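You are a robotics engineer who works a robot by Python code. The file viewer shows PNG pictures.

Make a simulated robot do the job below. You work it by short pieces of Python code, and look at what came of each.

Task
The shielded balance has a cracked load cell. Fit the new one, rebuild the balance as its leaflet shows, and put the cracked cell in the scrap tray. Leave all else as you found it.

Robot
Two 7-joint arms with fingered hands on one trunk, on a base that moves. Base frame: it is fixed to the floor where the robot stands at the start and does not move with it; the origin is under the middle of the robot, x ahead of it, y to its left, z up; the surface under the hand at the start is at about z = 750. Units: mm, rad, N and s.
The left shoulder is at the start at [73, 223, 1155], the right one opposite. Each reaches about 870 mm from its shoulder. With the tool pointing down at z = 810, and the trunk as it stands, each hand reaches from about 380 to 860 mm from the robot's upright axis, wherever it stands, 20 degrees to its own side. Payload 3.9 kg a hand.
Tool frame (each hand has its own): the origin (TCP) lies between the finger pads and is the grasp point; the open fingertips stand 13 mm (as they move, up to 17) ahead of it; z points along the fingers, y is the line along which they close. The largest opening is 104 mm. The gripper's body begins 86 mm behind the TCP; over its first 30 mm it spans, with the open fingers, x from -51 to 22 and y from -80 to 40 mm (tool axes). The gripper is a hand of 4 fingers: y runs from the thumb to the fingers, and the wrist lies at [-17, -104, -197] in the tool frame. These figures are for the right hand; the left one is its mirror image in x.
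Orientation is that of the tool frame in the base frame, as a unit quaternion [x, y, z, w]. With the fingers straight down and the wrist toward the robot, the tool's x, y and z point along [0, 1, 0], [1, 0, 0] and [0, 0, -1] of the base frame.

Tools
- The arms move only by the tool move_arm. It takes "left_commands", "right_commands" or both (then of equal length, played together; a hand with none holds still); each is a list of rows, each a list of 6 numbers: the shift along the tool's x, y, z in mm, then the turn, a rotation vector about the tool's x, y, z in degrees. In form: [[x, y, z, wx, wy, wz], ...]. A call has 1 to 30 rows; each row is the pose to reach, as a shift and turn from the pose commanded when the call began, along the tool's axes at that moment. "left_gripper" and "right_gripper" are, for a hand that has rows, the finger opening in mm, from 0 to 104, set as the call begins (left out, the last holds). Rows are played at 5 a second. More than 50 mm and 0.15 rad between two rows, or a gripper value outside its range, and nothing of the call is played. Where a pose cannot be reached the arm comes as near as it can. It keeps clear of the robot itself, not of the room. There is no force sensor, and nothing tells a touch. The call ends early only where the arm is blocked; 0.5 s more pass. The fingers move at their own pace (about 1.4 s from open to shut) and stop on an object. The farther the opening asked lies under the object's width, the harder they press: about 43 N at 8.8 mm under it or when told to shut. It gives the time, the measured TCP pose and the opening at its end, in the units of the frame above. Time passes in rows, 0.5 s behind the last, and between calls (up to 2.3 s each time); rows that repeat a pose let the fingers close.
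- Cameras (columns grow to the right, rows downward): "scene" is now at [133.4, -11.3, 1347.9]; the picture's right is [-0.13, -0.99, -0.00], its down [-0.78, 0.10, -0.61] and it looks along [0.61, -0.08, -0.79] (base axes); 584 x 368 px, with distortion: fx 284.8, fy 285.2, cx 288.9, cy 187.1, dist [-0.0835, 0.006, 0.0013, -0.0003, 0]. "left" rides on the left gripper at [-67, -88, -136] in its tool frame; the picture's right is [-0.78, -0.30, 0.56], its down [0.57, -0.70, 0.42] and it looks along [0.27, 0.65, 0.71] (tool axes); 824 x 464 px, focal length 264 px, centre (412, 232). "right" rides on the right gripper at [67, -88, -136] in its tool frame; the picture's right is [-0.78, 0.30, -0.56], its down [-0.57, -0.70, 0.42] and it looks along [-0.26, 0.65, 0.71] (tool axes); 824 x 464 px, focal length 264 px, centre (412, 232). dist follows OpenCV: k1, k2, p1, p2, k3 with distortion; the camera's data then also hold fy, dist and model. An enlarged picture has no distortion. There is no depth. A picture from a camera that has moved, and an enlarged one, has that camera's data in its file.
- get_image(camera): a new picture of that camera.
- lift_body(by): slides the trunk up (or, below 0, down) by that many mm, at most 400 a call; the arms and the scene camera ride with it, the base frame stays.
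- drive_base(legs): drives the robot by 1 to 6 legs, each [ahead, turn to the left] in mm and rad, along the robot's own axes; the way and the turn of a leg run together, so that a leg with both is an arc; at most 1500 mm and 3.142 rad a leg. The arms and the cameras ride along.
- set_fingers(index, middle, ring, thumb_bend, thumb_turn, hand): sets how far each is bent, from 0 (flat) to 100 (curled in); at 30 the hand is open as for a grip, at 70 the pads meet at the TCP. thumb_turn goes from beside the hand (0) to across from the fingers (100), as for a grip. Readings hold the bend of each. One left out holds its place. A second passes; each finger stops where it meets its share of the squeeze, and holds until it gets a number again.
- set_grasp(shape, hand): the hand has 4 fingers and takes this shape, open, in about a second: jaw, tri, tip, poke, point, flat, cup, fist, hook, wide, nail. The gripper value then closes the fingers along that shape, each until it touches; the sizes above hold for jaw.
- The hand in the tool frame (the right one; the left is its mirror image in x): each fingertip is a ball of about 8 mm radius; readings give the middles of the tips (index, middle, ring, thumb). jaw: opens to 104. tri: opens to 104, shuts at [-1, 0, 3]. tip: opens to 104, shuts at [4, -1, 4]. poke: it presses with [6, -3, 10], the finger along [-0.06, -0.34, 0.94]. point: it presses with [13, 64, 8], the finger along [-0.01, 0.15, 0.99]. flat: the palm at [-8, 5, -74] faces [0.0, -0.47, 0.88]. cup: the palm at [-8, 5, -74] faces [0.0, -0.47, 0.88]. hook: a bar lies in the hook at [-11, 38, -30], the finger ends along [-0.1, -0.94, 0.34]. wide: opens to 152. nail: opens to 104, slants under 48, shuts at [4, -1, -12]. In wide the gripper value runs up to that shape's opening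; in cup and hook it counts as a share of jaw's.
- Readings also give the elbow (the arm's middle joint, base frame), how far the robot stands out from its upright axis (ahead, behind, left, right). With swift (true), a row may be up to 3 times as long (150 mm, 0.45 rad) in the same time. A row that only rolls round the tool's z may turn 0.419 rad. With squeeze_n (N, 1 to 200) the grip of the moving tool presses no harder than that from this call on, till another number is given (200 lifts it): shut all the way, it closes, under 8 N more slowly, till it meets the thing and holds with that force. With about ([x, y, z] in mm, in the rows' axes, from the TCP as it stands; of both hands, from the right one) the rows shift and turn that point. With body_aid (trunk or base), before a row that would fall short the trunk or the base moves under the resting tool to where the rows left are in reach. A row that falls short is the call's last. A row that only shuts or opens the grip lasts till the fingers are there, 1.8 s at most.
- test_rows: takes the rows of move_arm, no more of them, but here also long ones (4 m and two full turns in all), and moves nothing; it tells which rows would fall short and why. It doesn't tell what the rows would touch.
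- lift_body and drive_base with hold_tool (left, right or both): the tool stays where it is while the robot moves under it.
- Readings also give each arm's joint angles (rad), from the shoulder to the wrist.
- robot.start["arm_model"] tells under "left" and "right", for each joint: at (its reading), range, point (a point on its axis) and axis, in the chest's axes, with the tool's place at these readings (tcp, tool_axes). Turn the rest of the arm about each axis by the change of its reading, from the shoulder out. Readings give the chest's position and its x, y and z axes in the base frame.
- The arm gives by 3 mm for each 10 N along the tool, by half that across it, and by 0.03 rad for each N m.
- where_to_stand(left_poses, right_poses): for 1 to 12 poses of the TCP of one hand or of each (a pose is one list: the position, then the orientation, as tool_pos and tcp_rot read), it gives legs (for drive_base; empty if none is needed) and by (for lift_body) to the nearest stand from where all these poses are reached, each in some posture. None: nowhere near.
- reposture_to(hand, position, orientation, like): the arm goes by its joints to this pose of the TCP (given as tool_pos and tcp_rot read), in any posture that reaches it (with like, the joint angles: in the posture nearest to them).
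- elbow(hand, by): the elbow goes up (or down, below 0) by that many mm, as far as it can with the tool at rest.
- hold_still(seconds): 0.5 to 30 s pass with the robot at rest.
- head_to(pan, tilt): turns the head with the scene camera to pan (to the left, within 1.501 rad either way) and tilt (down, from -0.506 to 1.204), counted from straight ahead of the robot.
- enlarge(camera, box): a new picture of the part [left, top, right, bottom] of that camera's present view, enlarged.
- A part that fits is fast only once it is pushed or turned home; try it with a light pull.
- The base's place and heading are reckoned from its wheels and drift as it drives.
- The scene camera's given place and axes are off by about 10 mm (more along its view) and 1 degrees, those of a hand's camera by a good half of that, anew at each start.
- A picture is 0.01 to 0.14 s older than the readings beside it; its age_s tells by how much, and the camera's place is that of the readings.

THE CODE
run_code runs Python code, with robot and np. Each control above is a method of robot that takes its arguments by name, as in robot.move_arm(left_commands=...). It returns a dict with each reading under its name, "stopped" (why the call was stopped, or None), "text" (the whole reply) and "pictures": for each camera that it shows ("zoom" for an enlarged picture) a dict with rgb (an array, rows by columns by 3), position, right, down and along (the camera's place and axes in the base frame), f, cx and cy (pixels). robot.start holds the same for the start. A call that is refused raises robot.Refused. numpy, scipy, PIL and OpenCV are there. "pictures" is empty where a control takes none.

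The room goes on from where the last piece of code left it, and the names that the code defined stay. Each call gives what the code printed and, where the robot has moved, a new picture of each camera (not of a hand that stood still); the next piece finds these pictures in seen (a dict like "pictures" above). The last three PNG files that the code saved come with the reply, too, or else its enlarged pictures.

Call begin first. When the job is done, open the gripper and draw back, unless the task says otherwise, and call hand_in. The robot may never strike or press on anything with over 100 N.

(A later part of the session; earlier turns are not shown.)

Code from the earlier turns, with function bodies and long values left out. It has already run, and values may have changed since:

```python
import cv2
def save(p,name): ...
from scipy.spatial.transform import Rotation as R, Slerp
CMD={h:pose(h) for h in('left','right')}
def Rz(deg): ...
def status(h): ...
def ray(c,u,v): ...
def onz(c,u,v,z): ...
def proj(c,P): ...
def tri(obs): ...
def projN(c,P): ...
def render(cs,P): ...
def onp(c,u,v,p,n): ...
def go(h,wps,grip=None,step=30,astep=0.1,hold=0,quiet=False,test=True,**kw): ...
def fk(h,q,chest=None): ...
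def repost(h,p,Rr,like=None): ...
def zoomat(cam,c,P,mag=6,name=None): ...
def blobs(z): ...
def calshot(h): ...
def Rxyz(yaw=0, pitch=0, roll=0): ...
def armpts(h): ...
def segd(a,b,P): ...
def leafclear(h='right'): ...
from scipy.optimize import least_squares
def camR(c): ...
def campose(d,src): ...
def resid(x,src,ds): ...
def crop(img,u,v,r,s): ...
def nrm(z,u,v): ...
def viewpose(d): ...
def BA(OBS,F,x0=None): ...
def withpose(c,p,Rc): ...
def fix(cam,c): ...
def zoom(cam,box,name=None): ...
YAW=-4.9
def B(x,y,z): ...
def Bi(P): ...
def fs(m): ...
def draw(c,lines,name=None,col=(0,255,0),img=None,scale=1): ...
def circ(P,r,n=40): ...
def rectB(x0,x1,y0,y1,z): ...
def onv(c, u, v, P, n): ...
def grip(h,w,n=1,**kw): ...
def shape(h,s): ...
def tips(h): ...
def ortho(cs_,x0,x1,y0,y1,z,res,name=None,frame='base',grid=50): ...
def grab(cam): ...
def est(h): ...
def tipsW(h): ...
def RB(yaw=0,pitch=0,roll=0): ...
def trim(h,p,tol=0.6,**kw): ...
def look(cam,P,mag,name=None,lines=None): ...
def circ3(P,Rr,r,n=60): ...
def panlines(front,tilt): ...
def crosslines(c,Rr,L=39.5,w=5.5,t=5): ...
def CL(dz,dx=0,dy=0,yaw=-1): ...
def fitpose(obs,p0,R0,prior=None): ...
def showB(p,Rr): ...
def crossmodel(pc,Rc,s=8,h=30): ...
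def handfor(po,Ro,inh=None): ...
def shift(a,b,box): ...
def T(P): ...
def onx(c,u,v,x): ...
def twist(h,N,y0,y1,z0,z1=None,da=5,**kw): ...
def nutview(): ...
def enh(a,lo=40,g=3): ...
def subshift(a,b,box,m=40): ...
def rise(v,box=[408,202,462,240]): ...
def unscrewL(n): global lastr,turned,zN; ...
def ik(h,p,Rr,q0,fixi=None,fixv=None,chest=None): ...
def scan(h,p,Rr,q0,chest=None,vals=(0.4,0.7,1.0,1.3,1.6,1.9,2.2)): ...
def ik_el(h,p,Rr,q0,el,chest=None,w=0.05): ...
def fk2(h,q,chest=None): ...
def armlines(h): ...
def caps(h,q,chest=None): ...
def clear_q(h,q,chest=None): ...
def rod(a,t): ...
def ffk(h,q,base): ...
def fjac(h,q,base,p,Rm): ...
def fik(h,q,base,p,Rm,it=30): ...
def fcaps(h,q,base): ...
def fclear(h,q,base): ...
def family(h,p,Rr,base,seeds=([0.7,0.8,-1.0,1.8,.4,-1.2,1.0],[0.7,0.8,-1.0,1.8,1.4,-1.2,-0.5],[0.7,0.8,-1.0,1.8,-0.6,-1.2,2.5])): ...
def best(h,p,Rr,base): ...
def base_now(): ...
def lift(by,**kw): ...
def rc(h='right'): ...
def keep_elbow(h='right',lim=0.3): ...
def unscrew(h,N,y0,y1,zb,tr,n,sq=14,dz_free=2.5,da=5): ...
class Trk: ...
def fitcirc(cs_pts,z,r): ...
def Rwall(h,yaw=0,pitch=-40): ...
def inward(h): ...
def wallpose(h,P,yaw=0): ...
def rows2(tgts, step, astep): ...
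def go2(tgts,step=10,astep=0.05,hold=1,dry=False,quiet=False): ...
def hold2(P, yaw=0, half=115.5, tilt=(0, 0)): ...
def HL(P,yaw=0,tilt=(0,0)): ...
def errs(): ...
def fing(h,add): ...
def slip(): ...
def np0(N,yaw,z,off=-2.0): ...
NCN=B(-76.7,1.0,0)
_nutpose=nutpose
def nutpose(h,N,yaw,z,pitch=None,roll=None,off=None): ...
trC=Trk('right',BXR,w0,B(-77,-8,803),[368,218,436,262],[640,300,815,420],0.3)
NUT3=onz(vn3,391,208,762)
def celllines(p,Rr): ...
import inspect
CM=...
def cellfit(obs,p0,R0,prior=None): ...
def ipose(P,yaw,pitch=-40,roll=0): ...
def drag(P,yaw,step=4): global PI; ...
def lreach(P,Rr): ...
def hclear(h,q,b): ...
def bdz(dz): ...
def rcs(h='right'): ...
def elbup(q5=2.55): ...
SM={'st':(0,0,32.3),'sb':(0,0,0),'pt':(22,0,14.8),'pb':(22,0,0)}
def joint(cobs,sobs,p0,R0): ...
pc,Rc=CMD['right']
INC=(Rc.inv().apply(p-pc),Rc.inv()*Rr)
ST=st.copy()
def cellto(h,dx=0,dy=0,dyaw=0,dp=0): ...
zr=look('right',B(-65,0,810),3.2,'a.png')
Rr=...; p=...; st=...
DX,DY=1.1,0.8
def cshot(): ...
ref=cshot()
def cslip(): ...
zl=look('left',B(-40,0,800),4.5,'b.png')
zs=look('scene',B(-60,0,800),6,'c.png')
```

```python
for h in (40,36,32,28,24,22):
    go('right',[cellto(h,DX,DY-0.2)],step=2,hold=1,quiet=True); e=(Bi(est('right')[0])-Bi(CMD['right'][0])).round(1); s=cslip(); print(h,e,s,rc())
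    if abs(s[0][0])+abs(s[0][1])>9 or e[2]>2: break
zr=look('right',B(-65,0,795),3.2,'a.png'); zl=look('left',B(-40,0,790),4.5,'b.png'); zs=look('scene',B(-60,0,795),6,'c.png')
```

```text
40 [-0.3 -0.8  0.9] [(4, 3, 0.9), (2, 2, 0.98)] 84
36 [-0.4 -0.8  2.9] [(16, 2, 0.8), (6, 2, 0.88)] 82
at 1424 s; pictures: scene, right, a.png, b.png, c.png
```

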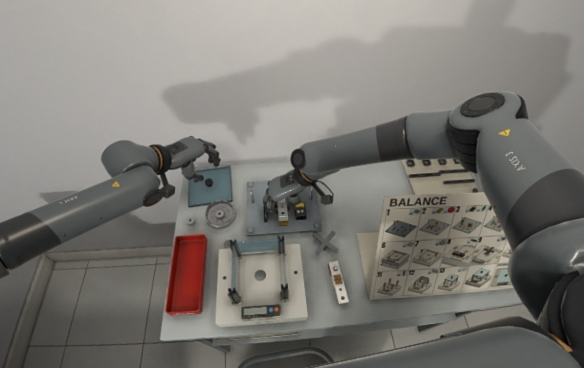

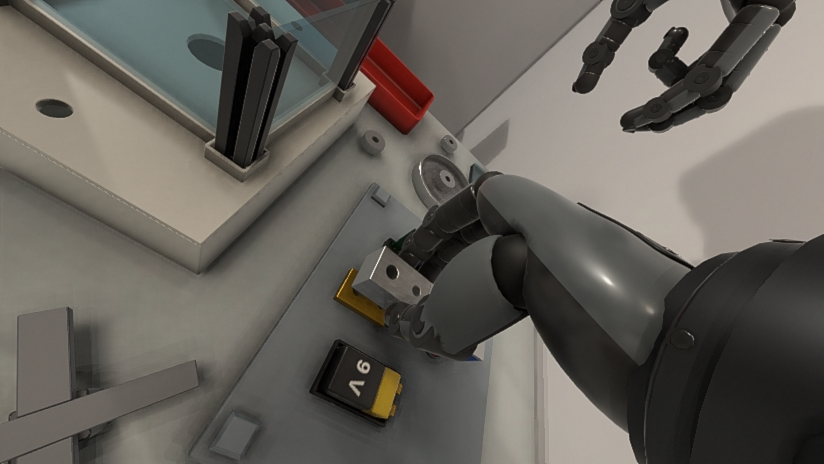

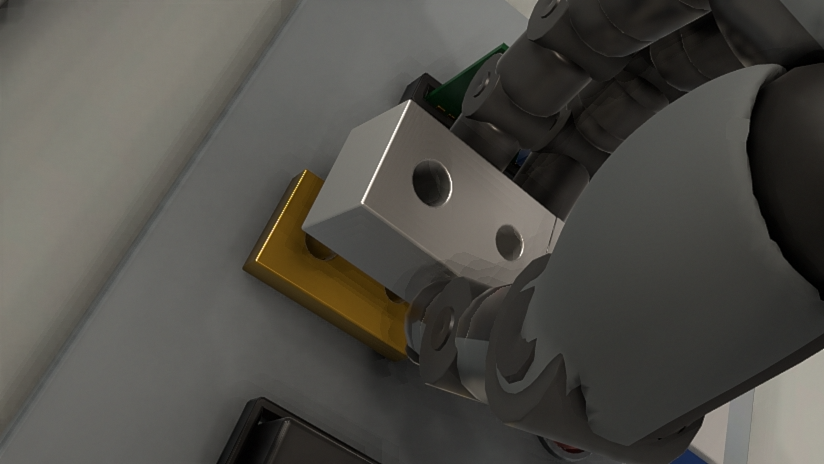

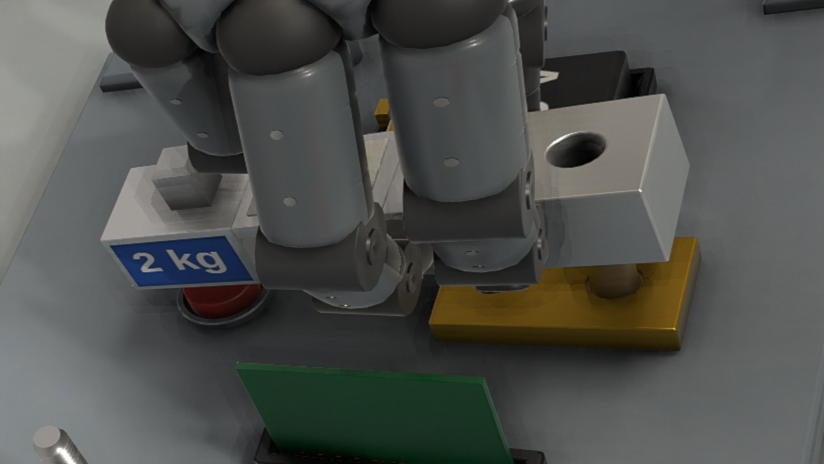

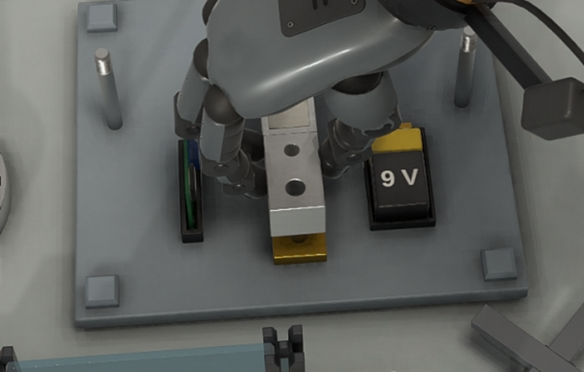

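```python
p,Rr,st=joint([(zr,'HL',410,100),(zr,'HR',363,203),(zr,'HRb',302,229),(zr,'big',432,183),(zr,'small',510,243),
 (zl,'HR',665,94),(zl,'HL',640,190),(zl,'HLb',668,261),(zl,'HRb',689,165),(zl,'big',576,149),(zl,'PL',102,240),(zl,'PLb',136,288),(zl,'PR',131,168),
 (zs,'HL',269,209),(zs,'HR',326,205),(zs,'HLb',272,237),(zs,'HRb',326,232),(zs,'big',295,187),(zs,'small',291,149)],
 [(zr,'sb',324,240),(zl,'sb',615,282),(zs,'sb',299,238)],B(-76,0,815),Rz(YAW))
print(Bi(est('right')[0]),Bi(CMD['right'][0]))
go('right',[cellto(42,DX,DY-0.2)],step=2,hold=1,quiet=True); e=(Bi(est('right')[0])-Bi(CMD['right'][0])).round(1); print(e,cslip())
zr=look('right',B(-65,0,795),3.2,'a.png'); zl=look('left',B(-40,0,790),4.5,'b.png'); zs=look('scene',B(-60,0,795),6,'c.png')
```

```text
res [-1, 0, -2, -1, 1, -1, 1, 1, 1, 1, -1, 0, 2, 0, 0, -2, 0, -1, -2, 1, 0, 0, 0, 0, 1, 0, 2, 2, -2, 1, 0, -1, -1, -1, 0, 0, 1, 0, 0, 0, 0, 0, 0, -3]
cell B [-73.8   0.8 816.7] ypr [1. 5. 0.] stud B [-75.2   0.1 772.8] syaw -0.0 T [ 0.4 -0.9 -1.6 -0.   2.   0.9 -0.4 -0.9  0.5]
   big 0 [ 1.5  0.7 44. ]   big -21 [-0.4  0.7 23. ]   small 0 [ 1.4  1.1 42.1]   small -21 [-0.4  1.1 21.1]
[-55.77   2.46 809.67] [-55.42   3.28 806.75]
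[ 1.4 -0.8 -0.7] [(12, -1, 0.84), (2, 3, 0.92)]
at 1425 s; pictures: scene, a.png, b.png, c.png
```

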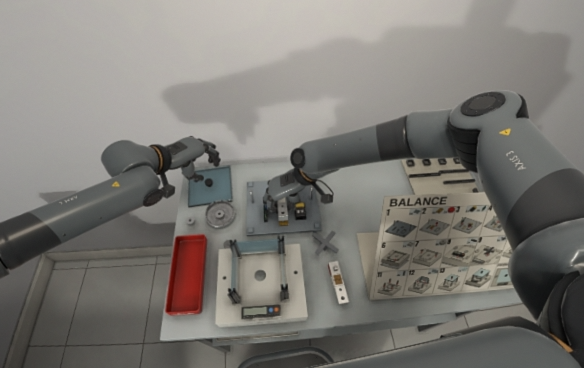

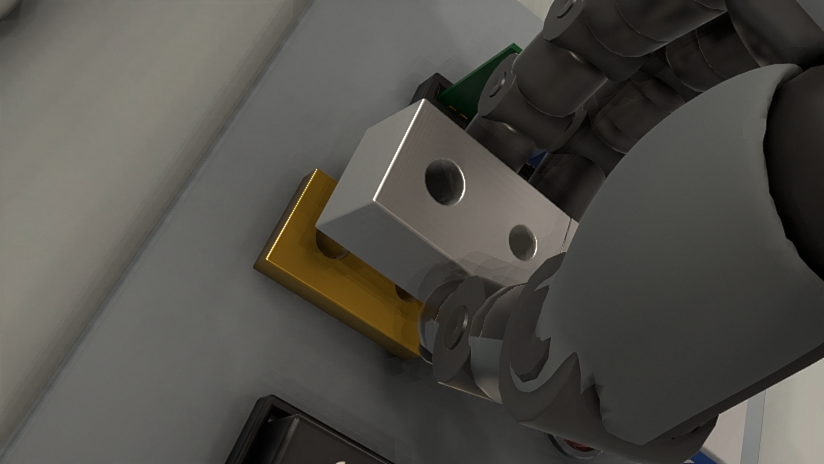

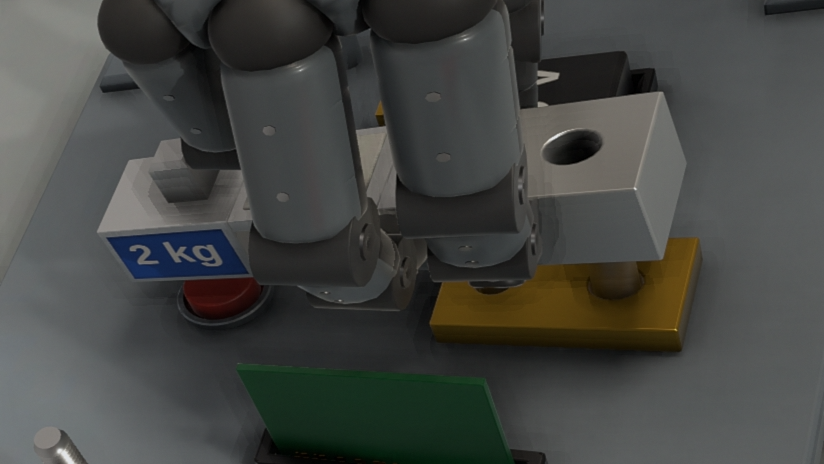

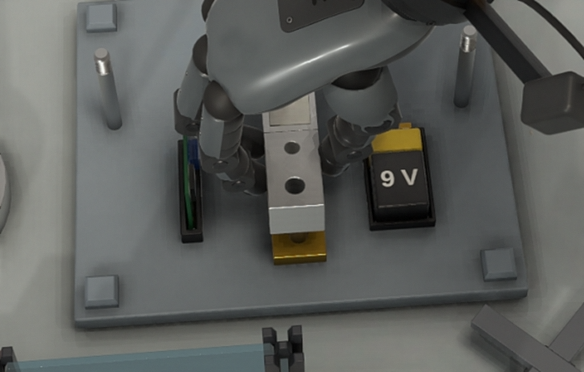

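```python
p,Rr,st=joint([(zr,'HL',423,99),(zr,'HR',375,200),(zr,'HRb',316,226),(zr,'big',445,182),(zr,'small',523,242),
 (zl,'HR',662,92),(zl,'HL',636,187),(zl,'HLb',662,260),(zl,'HRb',686,163),(zl,'big',572,146),(zl,'PL',97,233),(zl,'PLb',133,281),(zl,'PR',127,160),
 (zs,'HL',268,208),(zs,'HR',325,204),(zs,'HLb',271,235),(zs,'HRb',325,230),(zs,'big',295,185),(zs,'small',291,148)],
 [(zr,'sb',335,238),(zl,'sb',615,282),(zs,'sb',299,238)],B(-76,0,815),Rz(YAW))
pc,Rc=CMD['right']; e=est('right')[0]-pc; print(e)
INC=(Rc.inv().apply(p-e-pc),Rc.inv()*Rr); ST=st.copy(); EO=np.array([0,-0.8,-0.7])
ST=st-Rz(YAW).apply(EO)
go('right',[cellto(47.5,0,0,0,-0.3)],step=1,astep=0.02,hold=2,quiet=True); e=(Bi(est('right')[0])-Bi(CMD['right'][0])).round(1); print(e,cslip())
zr=look('right',B(-65,0,795),3.2,'a.png'); zl=look('left',B(-40,0,790),4.5,'b.png'); zs=look('scene',B(-60,0,795),6,'c.png')
```

```text
res [0, 0, -1, 0, 1, -1, 0, 0, 1, 1, 0, -1, 1, 1, 0, -2, -1, -1, -1, 1, 0, -1, -1, 0, 2, 1, 2, 1, -1, 1, 0, -1, -1, 0, 0, 1, 1, 0, 0, 0, 0, 0, -1, -3]
cell B [-72.6   1.3 817.6] ypr [ 0.3  4.5 -0. ] stud B [-74.6   0.5 772.8] syaw 0.0 T [ 1.7 -0.2 -1.7 -0.6  1.7  1.5 -0.9 -1.4  0.1]
   big 0 [ 1.9  0.7 44.8]   big -21 [ 0.3  0.7 23.9]   small 0 [ 1.8  0.8 43.1]   small -21 [ 0.2  0.8 22.1]
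[ 1.32 -0.95 -0.73]
[-0.2 -0.1  0.3] [(14, -3, 0.79), (2, 2, 0.9)]
at 1426 s; pictures: scene, right, a.png, b.png, c.png
```

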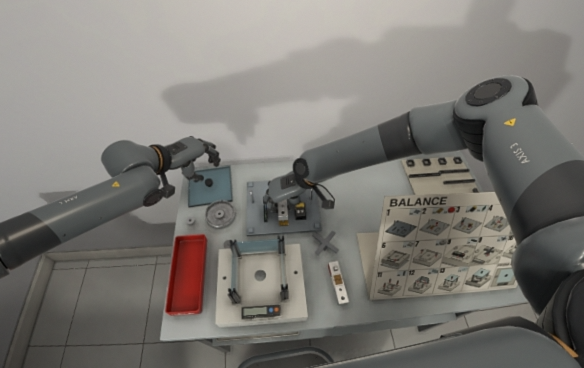

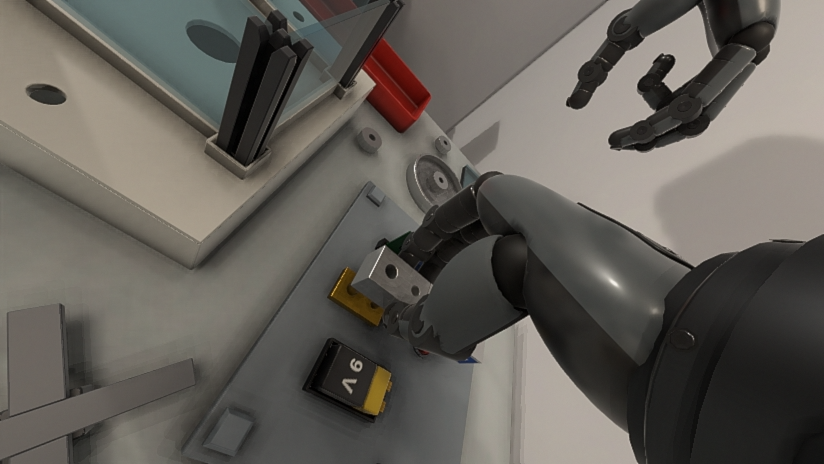

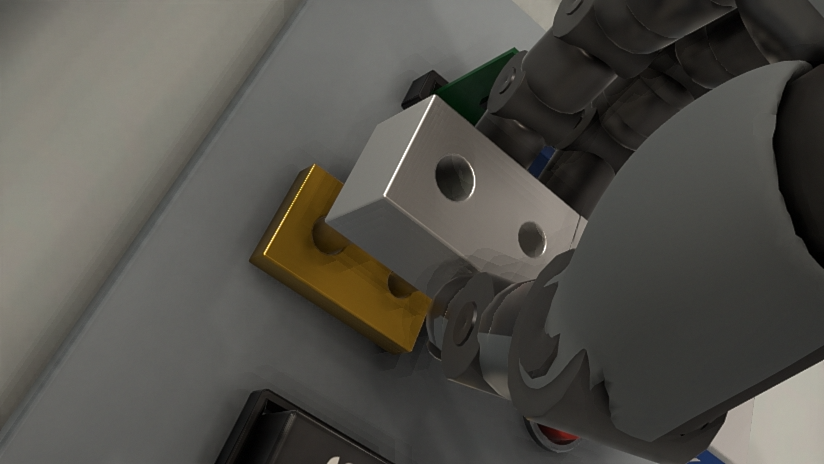

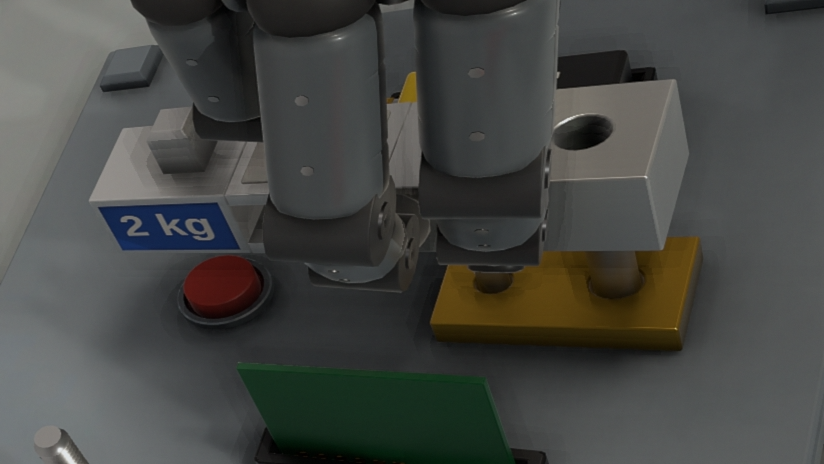

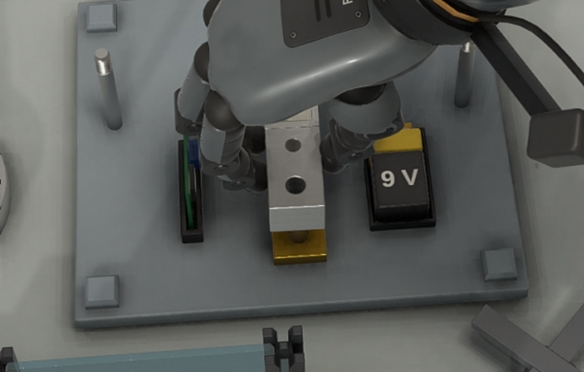

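```python
p,Rr,st=joint([(zr,'HL',435,95),(zr,'HR',385,195),(zr,'HRb',325,221),(zr,'big',455,178),(zr,'small',533,239),
 (zl,'HR',676,79),(zl,'HL',646,176),(zl,'HLb',663,249),(zl,'HRb',690,152),(zl,'big',582,131),(zl,'PL',89,201),(zl,'PLb',121,250),(zl,'PR',122,129),
 (zs,'HL',268,208),(zs,'HR',325,204),(zs,'HLb',271,233),(zs,'HRb',326,228),(zs,'big',295,185),(zs,'small',292,145)],
 [(zr,'sb',331,234),(zr,'pb',403,282),(zl,'sb',615,282),(zl,'pb',492,280),(zs,'sb',299,238)],B(-76,0,815),Rz(YAW))
```

```text
res [-1, 0, -1, -1, 1, -1, 1, 0, 0, 1, 0, -1, 2, 1, 0, -1, -1, -1, -1, 1, 1, 0, -1, 2, 1, -1, 2, 1, -1, 2, 0, -2, -2, 0, 0, 0, 1, 0, 0, -1, -1, 1, 1, -1, 0, 1, -1, -4]
cell B [-74.8   1.  821.9] ypr [-0.7  0.5 -0.3] stud B [-74.8   0.5 773.6] syaw 0.1 T [ 1.5 -0.5 -1.4 -0.6  2.   1.2 -0.8 -1.2  0.2]
   big 0 [-0.   0.5 48.4]   big -21 [-0.2  0.4 27.4]   small 0 [-0.   0.2 48.2]   small -21 [-0.2  0.1 27.2]
at 1426 s; pictures: none, as the robot has not moved
```

```python
ref=cshot()
for h in (45,43,41,39,37,35,33,30,27,24,22):
    go('right',[cellto(h,0,-0.5,0.5,-0.9)],step=1,astep=0.02,hold=1,quiet=True); e=(Bi(est('right')[0])-Bi(CMD['right'][0])).round(1); s=cslip(); print(h,e,s,rc())
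    if abs(s[0][0])+abs(s[0][1])>6 or e[2]>2: break
zr=look('right',B(-65,0,795),3.2,'a.png'); zl=look('left',B(-40,0,790),4.5,'b.png'); zs=look('scene',B(-60,0,795),6,'c.png')
```

```text
45 [-1.4 -1.  -1.1] [(1, -1, 0.98), (0, 0, 1.0)] 81
43 [ 0.7 -0.3  0.6] [(1, -1, 0.98), (0, 0, 1.0)] 79
41 [-0.8 -0.4 -1.8] [(1, -1, 0.96), (0, 0, 1.0)] 78
39 [-1.2  0.3 -0.6] [(1, -1, 0.96), (0, 0, 1.0)] 77
37 [-0.9 -1.5 -0.2] [(1, -1, 0.95), (0, 0, 1.0)] 76
35 [-0.8 -0.9 -1.3] [(1, -1, 0.93), (0, 0, 1.0)] 74
33 [-0.7 -1.   0.2] [(1, -1, 0.92), (0, 0, 1.0)] 73
30 [-0.9 -0.2 -0.2] [(2, -1, 0.75), (0, 0, 1.0)] 71
27 [-0.1 -0.2 -0.2] [(2, -1, 0.6), (0, 0, 0.99)] 69
24 [-0.4  0.1 -0.6] [(3, -1, 0.51), (0, 0, 0.99)] 67
22 [-1.7  0.6 -0.2] [(2, 0, 0.48), (0, 0, 0.99)] 65
at 1436 s; pictures: scene, right, a.png, b.png, c.png
```

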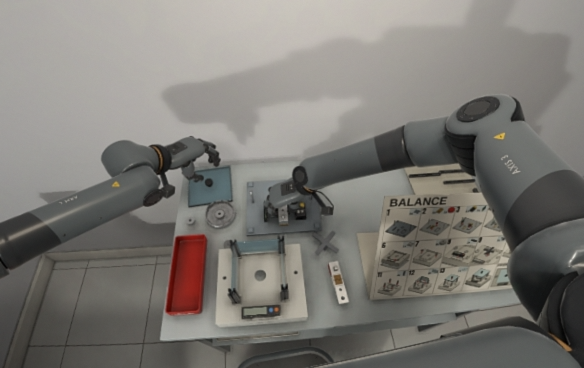

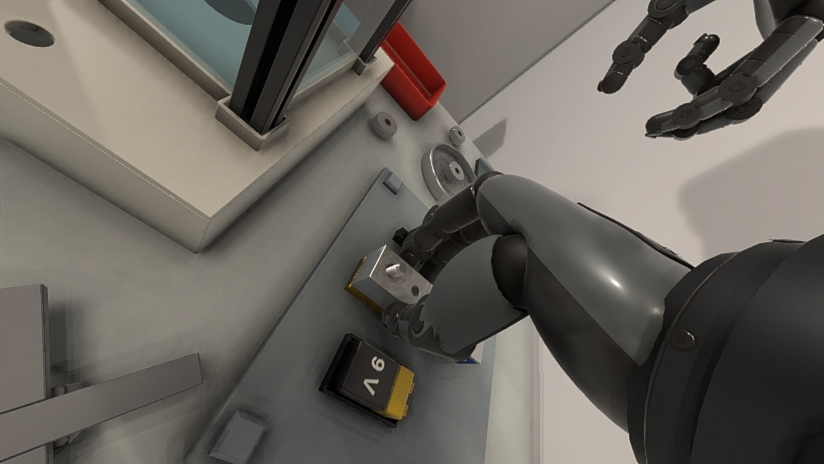

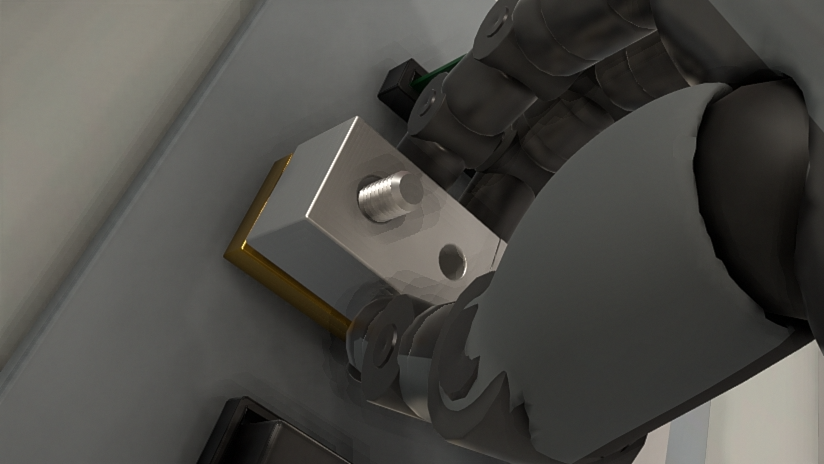

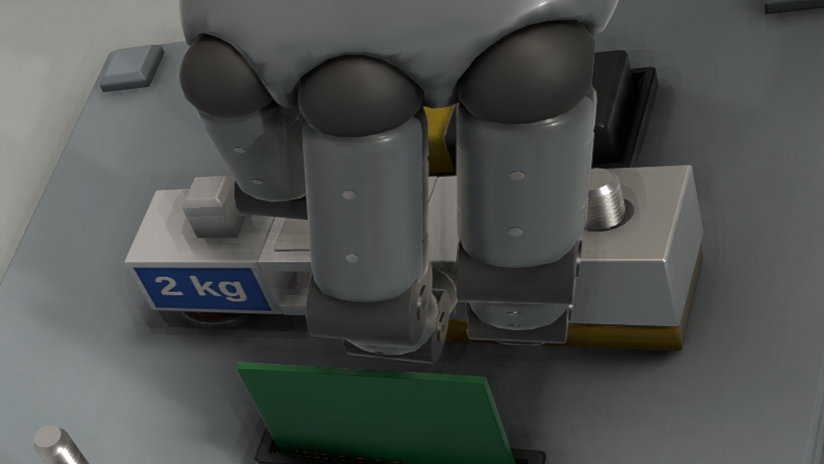

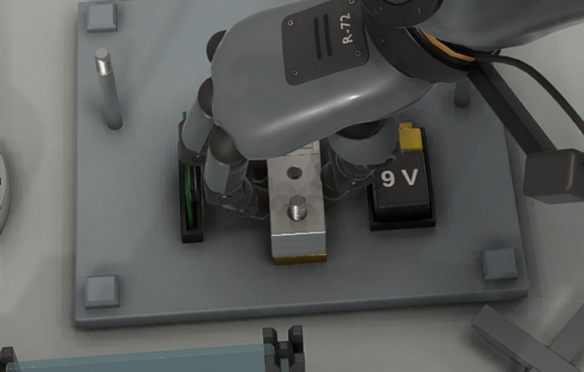

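```python
for h in (20.5,19):
    go('right',[cellto(h,0.3,-0.7,0.3,-0.5)],step=1,astep=0.02,hold=1,quiet=True); e=(Bi(est('right')[0])-Bi(CMD['right'][0])).round(1); s=cslip(); print(h,e,s,rc())
grip('right',31,squeeze_n=4)
p0,R0_=CMD['right']
go('right',[(p0+[0,0,30],R0_)],step=6,quiet=True); print(rc())
go('right',[(p0+[0,-5,80],RB(90,0))],step=15,hold=1); print(rc())
zr=look('right',B(-65,0,795),4,'a.png'); zl=look('left',B(-40,0,790),4.5,'b.png'); zs=look('scene',B(-60,0,795),6,'c.png')
```

```text
20.5 [ 0.2 -0.2 -0.1] [(-1, 1, 0.52), (0, -1, 0.98)] 63
19 [ 0.  -0.3  1.1] [(1, 0, 0.57), (1, -1, 0.98)] 64
84
right pos [542.6 -70.9 868.3] err [ 0.2  -1.45 -0.27] aerr [-0.2  0.   0.3] w 30.7 q [1.361, 0.784, -1.855, 1.506, 2.295, -0.443, -1.08] t 1441.7
95
at 1442 s; pictures: scene, right, a.png, b.png, c.png
```

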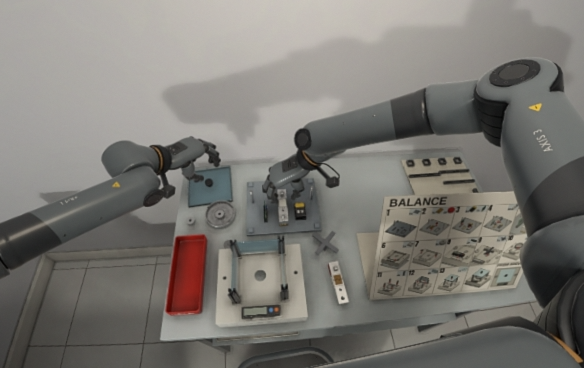

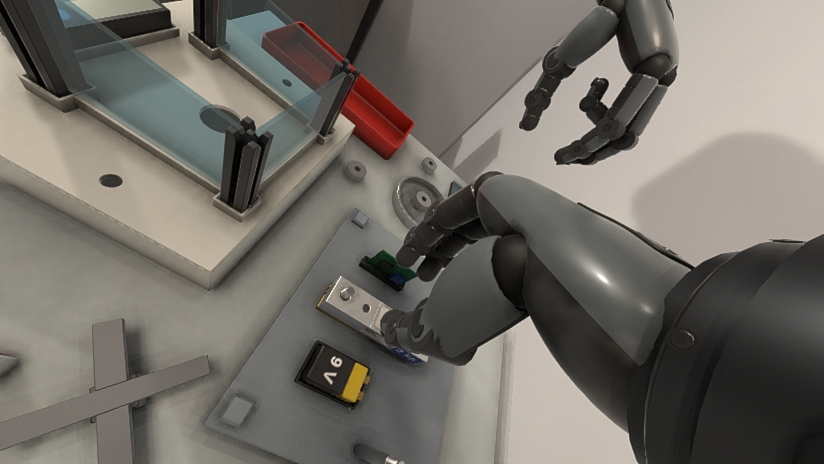

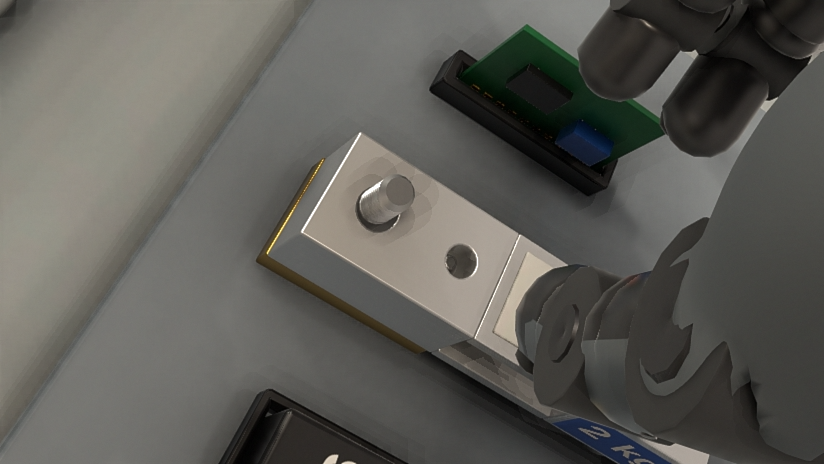

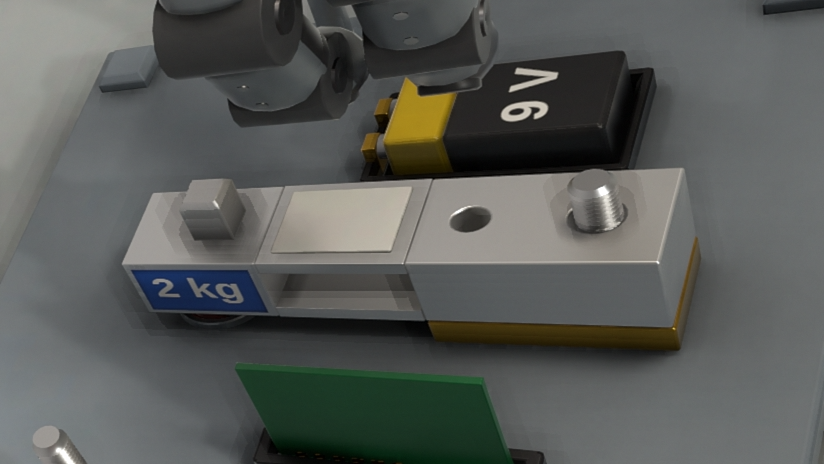

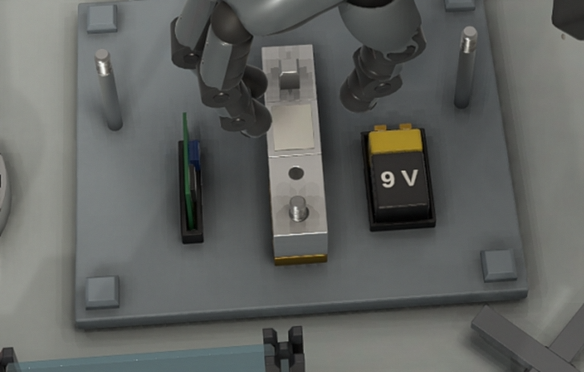

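```python
SM['st']=(0,0,32.3)
p,Rr,st=joint([(zr,'HL',360,133),(zr,'HR',302,232),(zr,'HRb',268,256),(zr,'big',380,207),(zr,'small',461,261),
 (zl,'HR',683,168),(zl,'HL',657,262),(zl,'HLb',674,326),(zl,'HRb',697,237),(zl,'big',597,216),(zl,'small',470,218),(zl,'PL',123,264),(zl,'PLb',153,311),(zl,'PR',152,193),
 (zs,'HL',273,234),(zs,'HR',327,231),(zs,'HLb',275,257),(zs,'HRb',327,254),(zs,'small',296,173),(zs,'PL',263,48),(zs,'PR',313,45)],
 [(zr,'st',400,190),(zl,'st',593,182),(zs,'st',297,201)],B(-76,0,795),Rz(YAW))
print('peg B',Bi(p+Rr.apply([76.5,0,0])))
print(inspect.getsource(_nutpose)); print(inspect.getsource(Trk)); print(NCN,NUT3,Bi(NCN))
```

```text
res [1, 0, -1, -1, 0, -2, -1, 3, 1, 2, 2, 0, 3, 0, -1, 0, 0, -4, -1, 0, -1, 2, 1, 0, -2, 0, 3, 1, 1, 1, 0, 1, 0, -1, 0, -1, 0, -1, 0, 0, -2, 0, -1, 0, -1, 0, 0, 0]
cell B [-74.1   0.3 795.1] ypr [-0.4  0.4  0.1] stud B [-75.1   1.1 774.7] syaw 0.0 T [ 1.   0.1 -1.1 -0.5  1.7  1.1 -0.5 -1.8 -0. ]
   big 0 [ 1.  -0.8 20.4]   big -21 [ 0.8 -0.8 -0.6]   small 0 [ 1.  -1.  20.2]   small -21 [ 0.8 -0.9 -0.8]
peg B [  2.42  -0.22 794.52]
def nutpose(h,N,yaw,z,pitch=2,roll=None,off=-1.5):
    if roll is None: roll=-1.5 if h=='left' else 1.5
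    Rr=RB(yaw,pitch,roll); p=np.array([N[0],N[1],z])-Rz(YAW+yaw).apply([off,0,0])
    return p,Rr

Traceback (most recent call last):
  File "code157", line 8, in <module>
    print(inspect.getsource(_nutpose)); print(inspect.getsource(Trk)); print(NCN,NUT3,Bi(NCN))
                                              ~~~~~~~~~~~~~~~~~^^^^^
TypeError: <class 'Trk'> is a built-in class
at 1442 s; pictures: none, as the robot has not moved
```

```python
print({k:(v if np.size(v)<8 else np.shape(v)) for k,v in trC.__dict__.items() if not isinstance(v,dict)}); 
print(NCN,NUT3)
go('right',[(np.array([570,-130,920.]),Rxyz(75,0))],step=25,quiet=True); print(rc())
go('right',[(np.array([610,-230,960.]),Rxyz(60,3))],step=25,quiet=True); print(rc())
go('right',[(np.array([620,-260,965.]),Rxyz(55,5))],step=25); print(rcs())
go('left',[(np.array([585,200,900.]),RB(0,1)),(np.array([576,211.8,810.]),RB(0,1))],grip=36,step=25,hold=1)
N3=np.array([574.5,211.8,762.])
zl=look('left',N3,4,'a.png',[circ(N3,12.7),circ(N3,4)]); zs=look('scene',N3,6,'b.png',[circ(N3,12.7)]); zr=look('right',B(-70,0,805),6,'c.png')
```

```text
{'cam': 'right', 'box': [162, 153, 300, 231], 'nb': [368, 218, 436, 262], 'rb': [640, 300, 815, 420], 'r0': 0.3, 'up': array([ 0.6 , -2.76])}
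[520.93 -63.46   0.  ] [574.51 211.76 762.  ]
76
96
right pos [ 619.6 -260.1  964.7] err [-0.4 -0.1 -0.3] aerr [-0.1  0.2  0.3] w 30.7 q [1.372, 1.222, -1.763, 1.506, 2.452, -0.485, -1.005] t 1445.4
[('upper', 294), ('elb', 228), ('fore', 178), ('barrel', 159), ('wrist', 155), ('palm', 160), ('cam', 101)]
left pos [577.2 215.2 809.1] err [ 1.2  3.4 -0.9] aerr [-0.  -0.1 -0.2] w 36.3 q [0.339, 0.787, -0.927, 1.564, 0.204, -0.733, 0.993] t 1448.2
at 1448 s; pictures: scene, right, left, a.png, b.png, c.png
```

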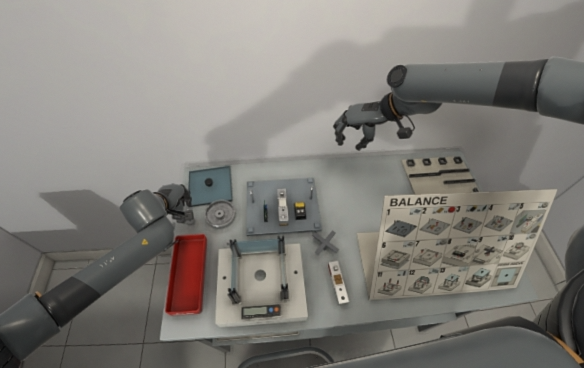

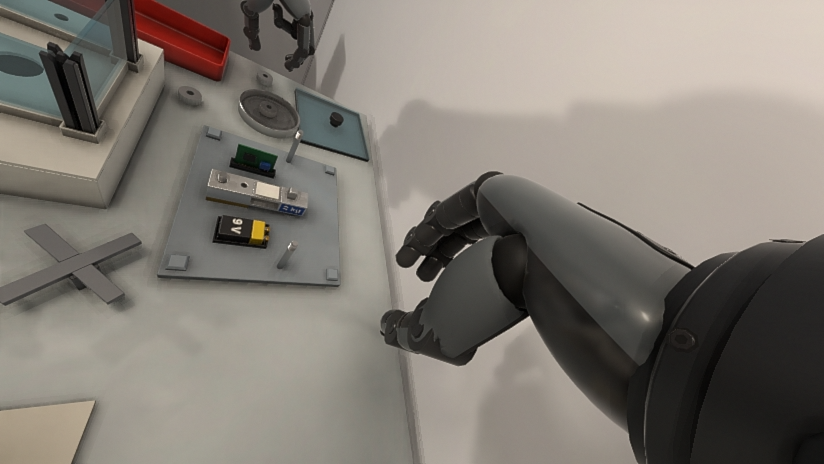

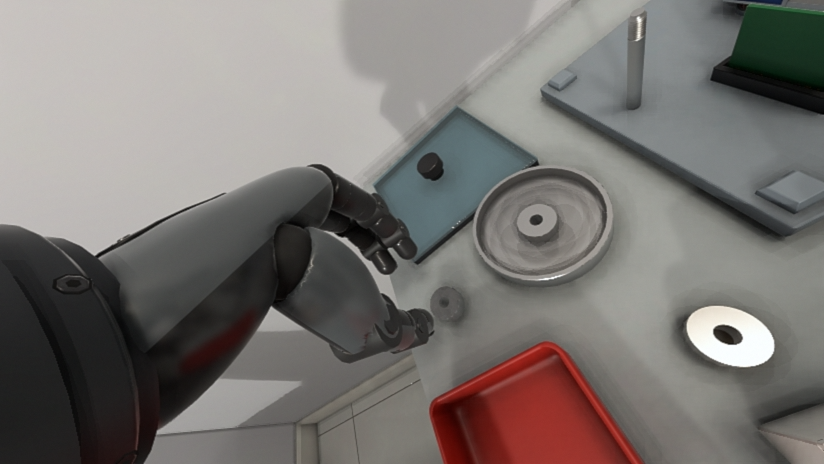

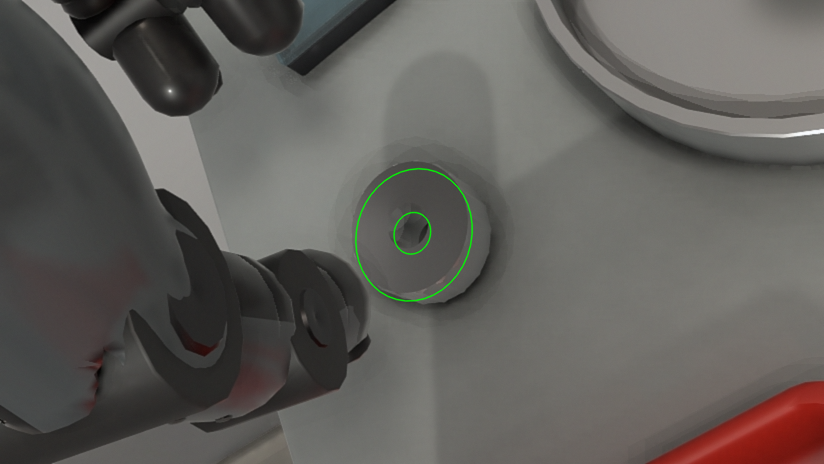

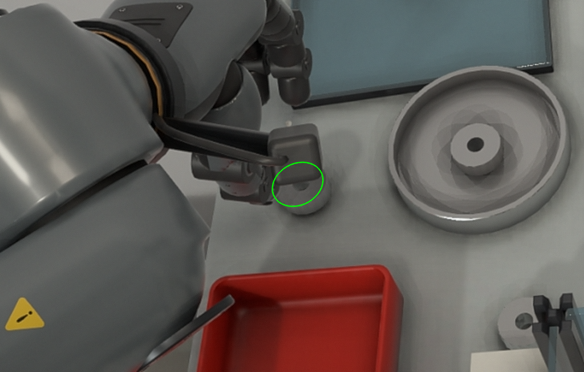

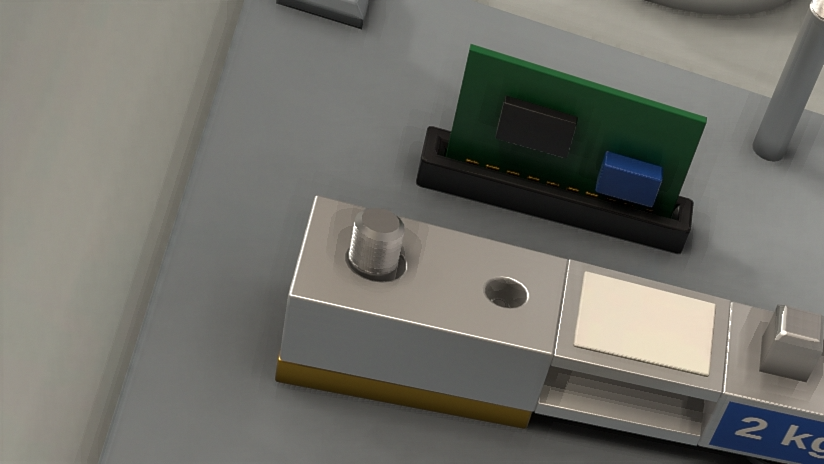

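```python
N3=onz(zl,411,229,762); print(N3)
T=N3+Rz(YAW).apply([2,0,0]); 
go('left',[(np.array([T[0]-1,T[1]-3,778.]),RB(0,1))],step=8,hold=1); trim('left',np.array([T[0],T[1],777.5]))
p0=CMD['left'][0].copy(); go('left',(p0+[0,0,-13.5],None),step=3,hold=1); print(est('left')[0]-T)
zl=look('left',N3,4,'a.png',[circ(N3,12.7),circ(N3,4)])
grip('left',0,squeeze_n=14); status('left')
go('left',(p0+[0,0,10],None),step=4,hold=1)
zl=look('left',N3+[0,0,23],5,'b.png')
```

```text
[575.34 211.62 762.  ]
left pos [578.8 210.  776.1] err [ 2.47  1.55 -1.9 ] aerr [-0.  -0.1 -0.2] w 36.3 q [0.34, 0.703, -0.939, 1.433, 0.15, -0.668, 1.002] t 1449.6
trim left over [-0.53  0.63  1.11]
left pos [577.7 210.8 764.5] err [ 3.06  0.24 -0.58] aerr [-0.  -0.1 -0.2] w 36.3 q [0.33, 0.679, -0.939, 1.388, 0.126, -0.637, 1.007] t 1451.5
[ 0.51 -0.55  2.44]
left pos [577.6 210.8 764.8] err [ 2.96  0.24 -0.28] aerr [-0.  -0.1 -0.2] w 16.5 q [0.33, 0.681, -0.939, 1.388, 0.126, -0.637, 1.007] t 1452.8
left pos [574.7 212.9 787.9] err [ 0.06  2.34 -0.68] aerr [-0.  -0.1 -0.2] w 14.8 q [0.333, 0.742, -0.942, 1.492, 0.159, -0.691, 1.012] t 1454.7
at 1455 s; pictures: scene, left, a.png, b.png
```

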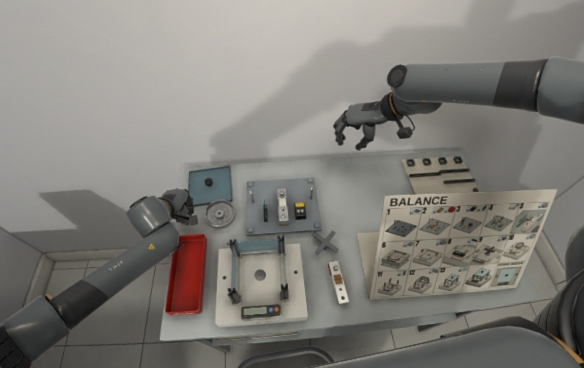

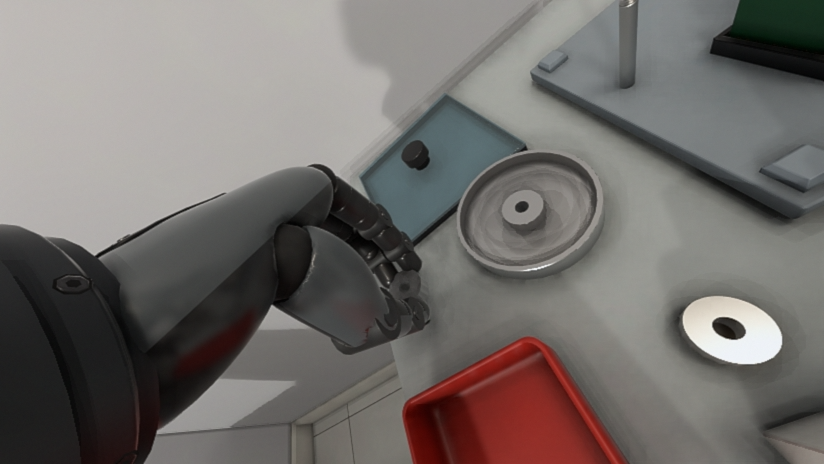

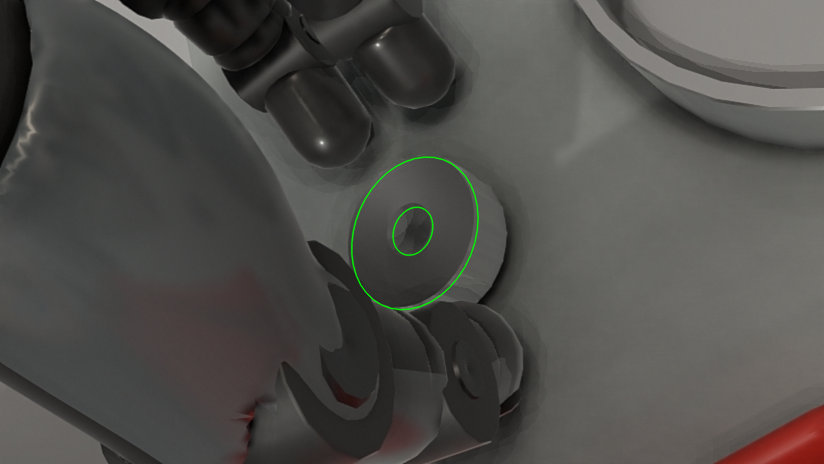

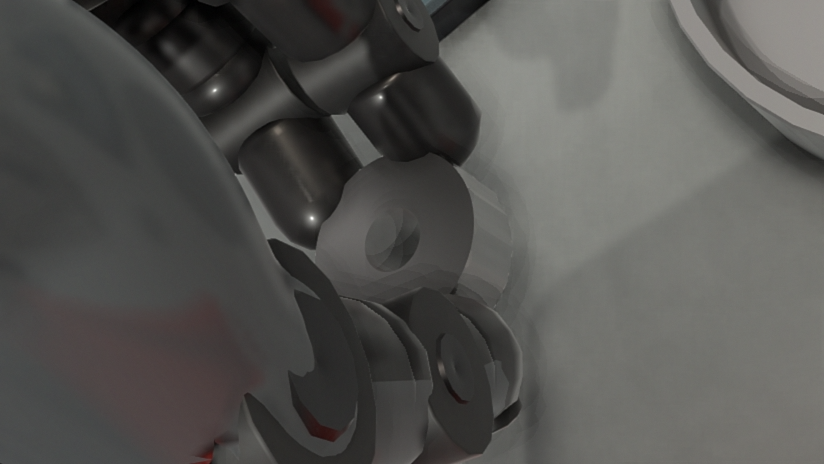

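```python
go('left',[(np.array([575,205,865.]),RB(0,1)),(np.array([530,-50,865.]),RB(3,1))],step=20,quiet=True)
go('left',[nutpose('left',NCN,3,832)],step=8,hold=2)
Pn=np.array([NCN[0],NCN[1],818.])
zl=look('left',Pn,6,'a.png'); zr=look('right',Pn,6,'b.png'); zs=look('scene',Pn,6,'c.png')
```

```text
left pos [522.3 -63.  830.1] err [-0.63  0.52 -1.9 ] aerr [ 0.  -0.1 -0. ] w 14.5 q [0.501, 0.22, -1.173, 1.417, -0.106, -1.185, 1.332] t 1460.1
at 1460 s; pictures: scene, left, a.png, b.png, c.png
```

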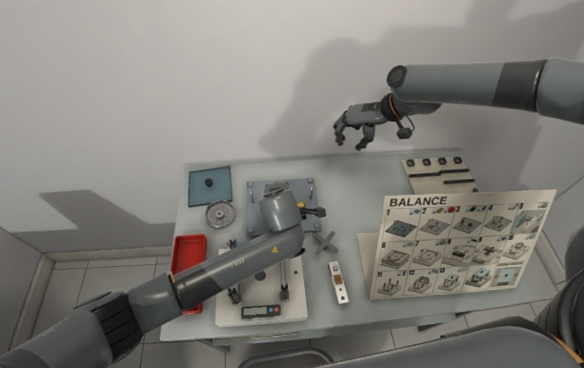

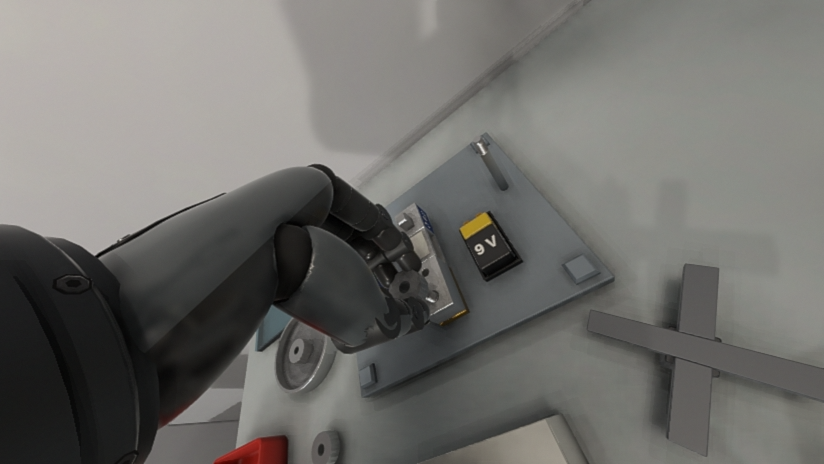

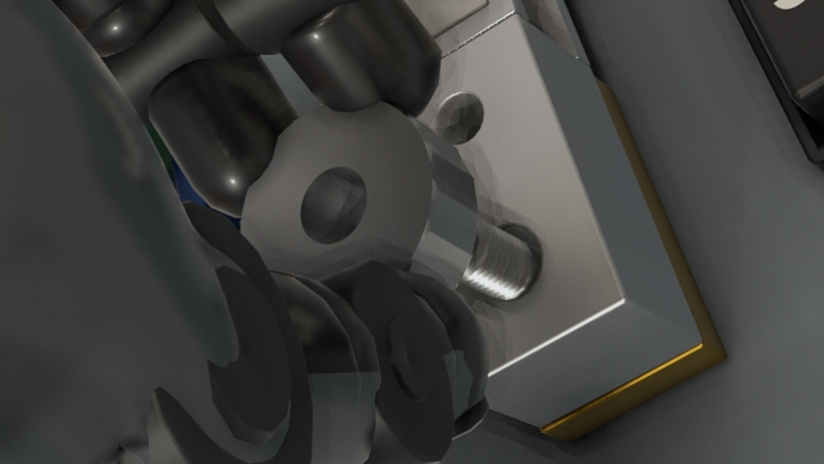

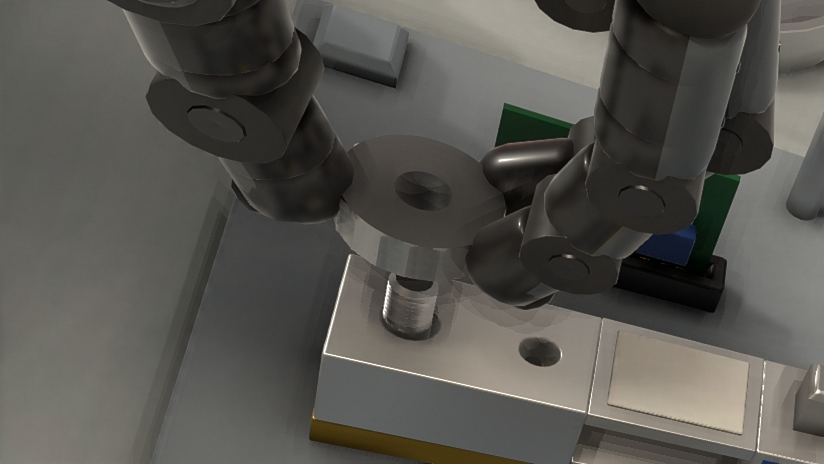

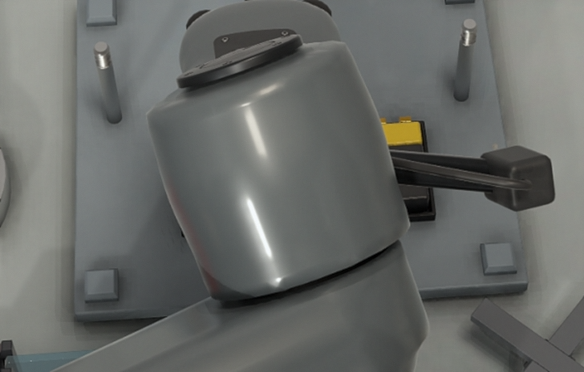

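```python
CELLN=(p.copy(),Rr); STUD=st.copy()
def camoff(c,pts):
    # translation of the world that brings known points onto their pixels (least norm along the view)
    f=lambda t:np.r_[np.concatenate([proj(c,np.array(P)+t)-[u,v] for P,u,v in pts]),t/1.5]
    s=least_squares(f,np.zeros(3)); return s.x,f(s.x)[:-3].round(0)
def shifted(c,t):
    d=dict(c); d['position']=np.array(c['position'])-t; return d
CW=lambda k:CELLN[0]+CELLN[1].apply(CM[k])
def nutfit(obs,P0,r=12.7):
    def f(x):
        P=P0+x[:3]; n=Rz(YAW).apply([x[3],x[4],1]); n/=np.linalg.norm(n); o=[]
        for c,ctr,rim in obs:
            if ctr is not None: o+=list(onp(c,*ctr,P,n)-P)
            o+=[np.linalg.norm(onp(c,u,v,P,n)-P)-r for u,v in rim]
        return np.array(o)
    s=least_squares(f,np.zeros(5),loss='soft_l1',f_scale=0.3); x=s.x
    print('nut res',f(x).round(1).tolist()); n=Rz(YAW).apply([x[3],x[4],1]); n/=np.linalg.norm(n)
    print('nut top B',Bi(P0+x[:3]).round(1),'lean deg (x,y)',np.degrees(x[3:]).round(1)); return P0+x[:3],n
tl,res=camoff(zl,[(CW('HR'),624,300),(CW('HRb'),702,346),(CW('small'),460,117)]); print(tl,res)
tr_,res=camoff(zr,[(CW('HL'),350,256),(CW('HR'),323,353),(CW('HRb'),314,414),(CW('small'),540,351)]); print(tr_,res)
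l2,r2=shifted(zl,tl),shifted(zr,tr_)
Pt,n=nutfit([(l2,(334,205),[(243,215),(432,190),(410,117),(415,245),(265,160),(300,117),(428,155)]),(r2,(423,190),[(415,135),(505,200),(427,249),(470,152),(365,147),(380,236),(470,241),(348,210)])],Pn+[0,0,10])
print('stud top R',Bi(onz(r2,415,281,STUD[2]+32.3)),Bi(STUD),'hand',Bi(est('left')[0]))
```

```text
[0.01 0.31 0.4 ] [ 1.  3. -1. -3. -0. -1.]
[ 0.06  0.27 -2.57] [ 0. -2.  0. -1. -1.  1.  1.  2.]
nut res [0.1, -0.1, -0.0, -0.4, -0.2, 0.1, -0.6, -0.6, -0.0, -0.2, -0.0, 0.3, 0.0, 0.1, 0.1, 0.2, 0.9, -1.2, 0.7, -0.9, 0.5]
nut top B [-76.2   2.5 830.2] lean deg (x,y) [ 1.3 -2.6]
stud top R [-74.79   0.52 807.03] [-75.07   1.08 774.73] hand [-75.16   2.27 830.01]
at 1460 s; pictures: none, as the robot has not moved
```

```python
def alignR(n):
    v=np.cross([0,0,1],n); return R.from_rotvec(v/np.linalg.norm(v)*np.arcsin(np.linalg.norm(v)))
pc,Rc=CMD['left']; Rn=R.from_rotvec(0.7*alignR(n).as_rotvec())*Rz(YAW+3)
INN=(Rc.inv().apply(Pt-pc),Rc.inv()*Rn); print(INN[0])
AXN=B(-75.0,0.8,0)
def nutto(z,yaw=3,dx=0,dy=0): return handfor(np.array([AXN[0],AXN[1],z])+Rz(YAW).apply([dx,dy,0]),Rz(YAW+yaw),INN)
go('left',[nutto(821.5)],step=3,hold=2); print(Bi(est('left')[0])-Bi(CMD['left'][0]))
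zl=look('left',Pn,6,'a.png'); zr=look('right',Pn-[0,0,6],6,'b.png')
```

```text
[ 1.51 -1.41  1.78]
left pos [525.9 -63.8 821.2] err [ 1.98  1.49 -2.17] aerr [ 0.2 -0.4 -0.1] w 14.5 q [0.489, 0.22, -1.176, 1.389, -0.138, -1.122, 1.367] t 1461.3
[ 0.91  0.95 -1.82]
at 1461 s; pictures: scene, left, a.png, b.png
```

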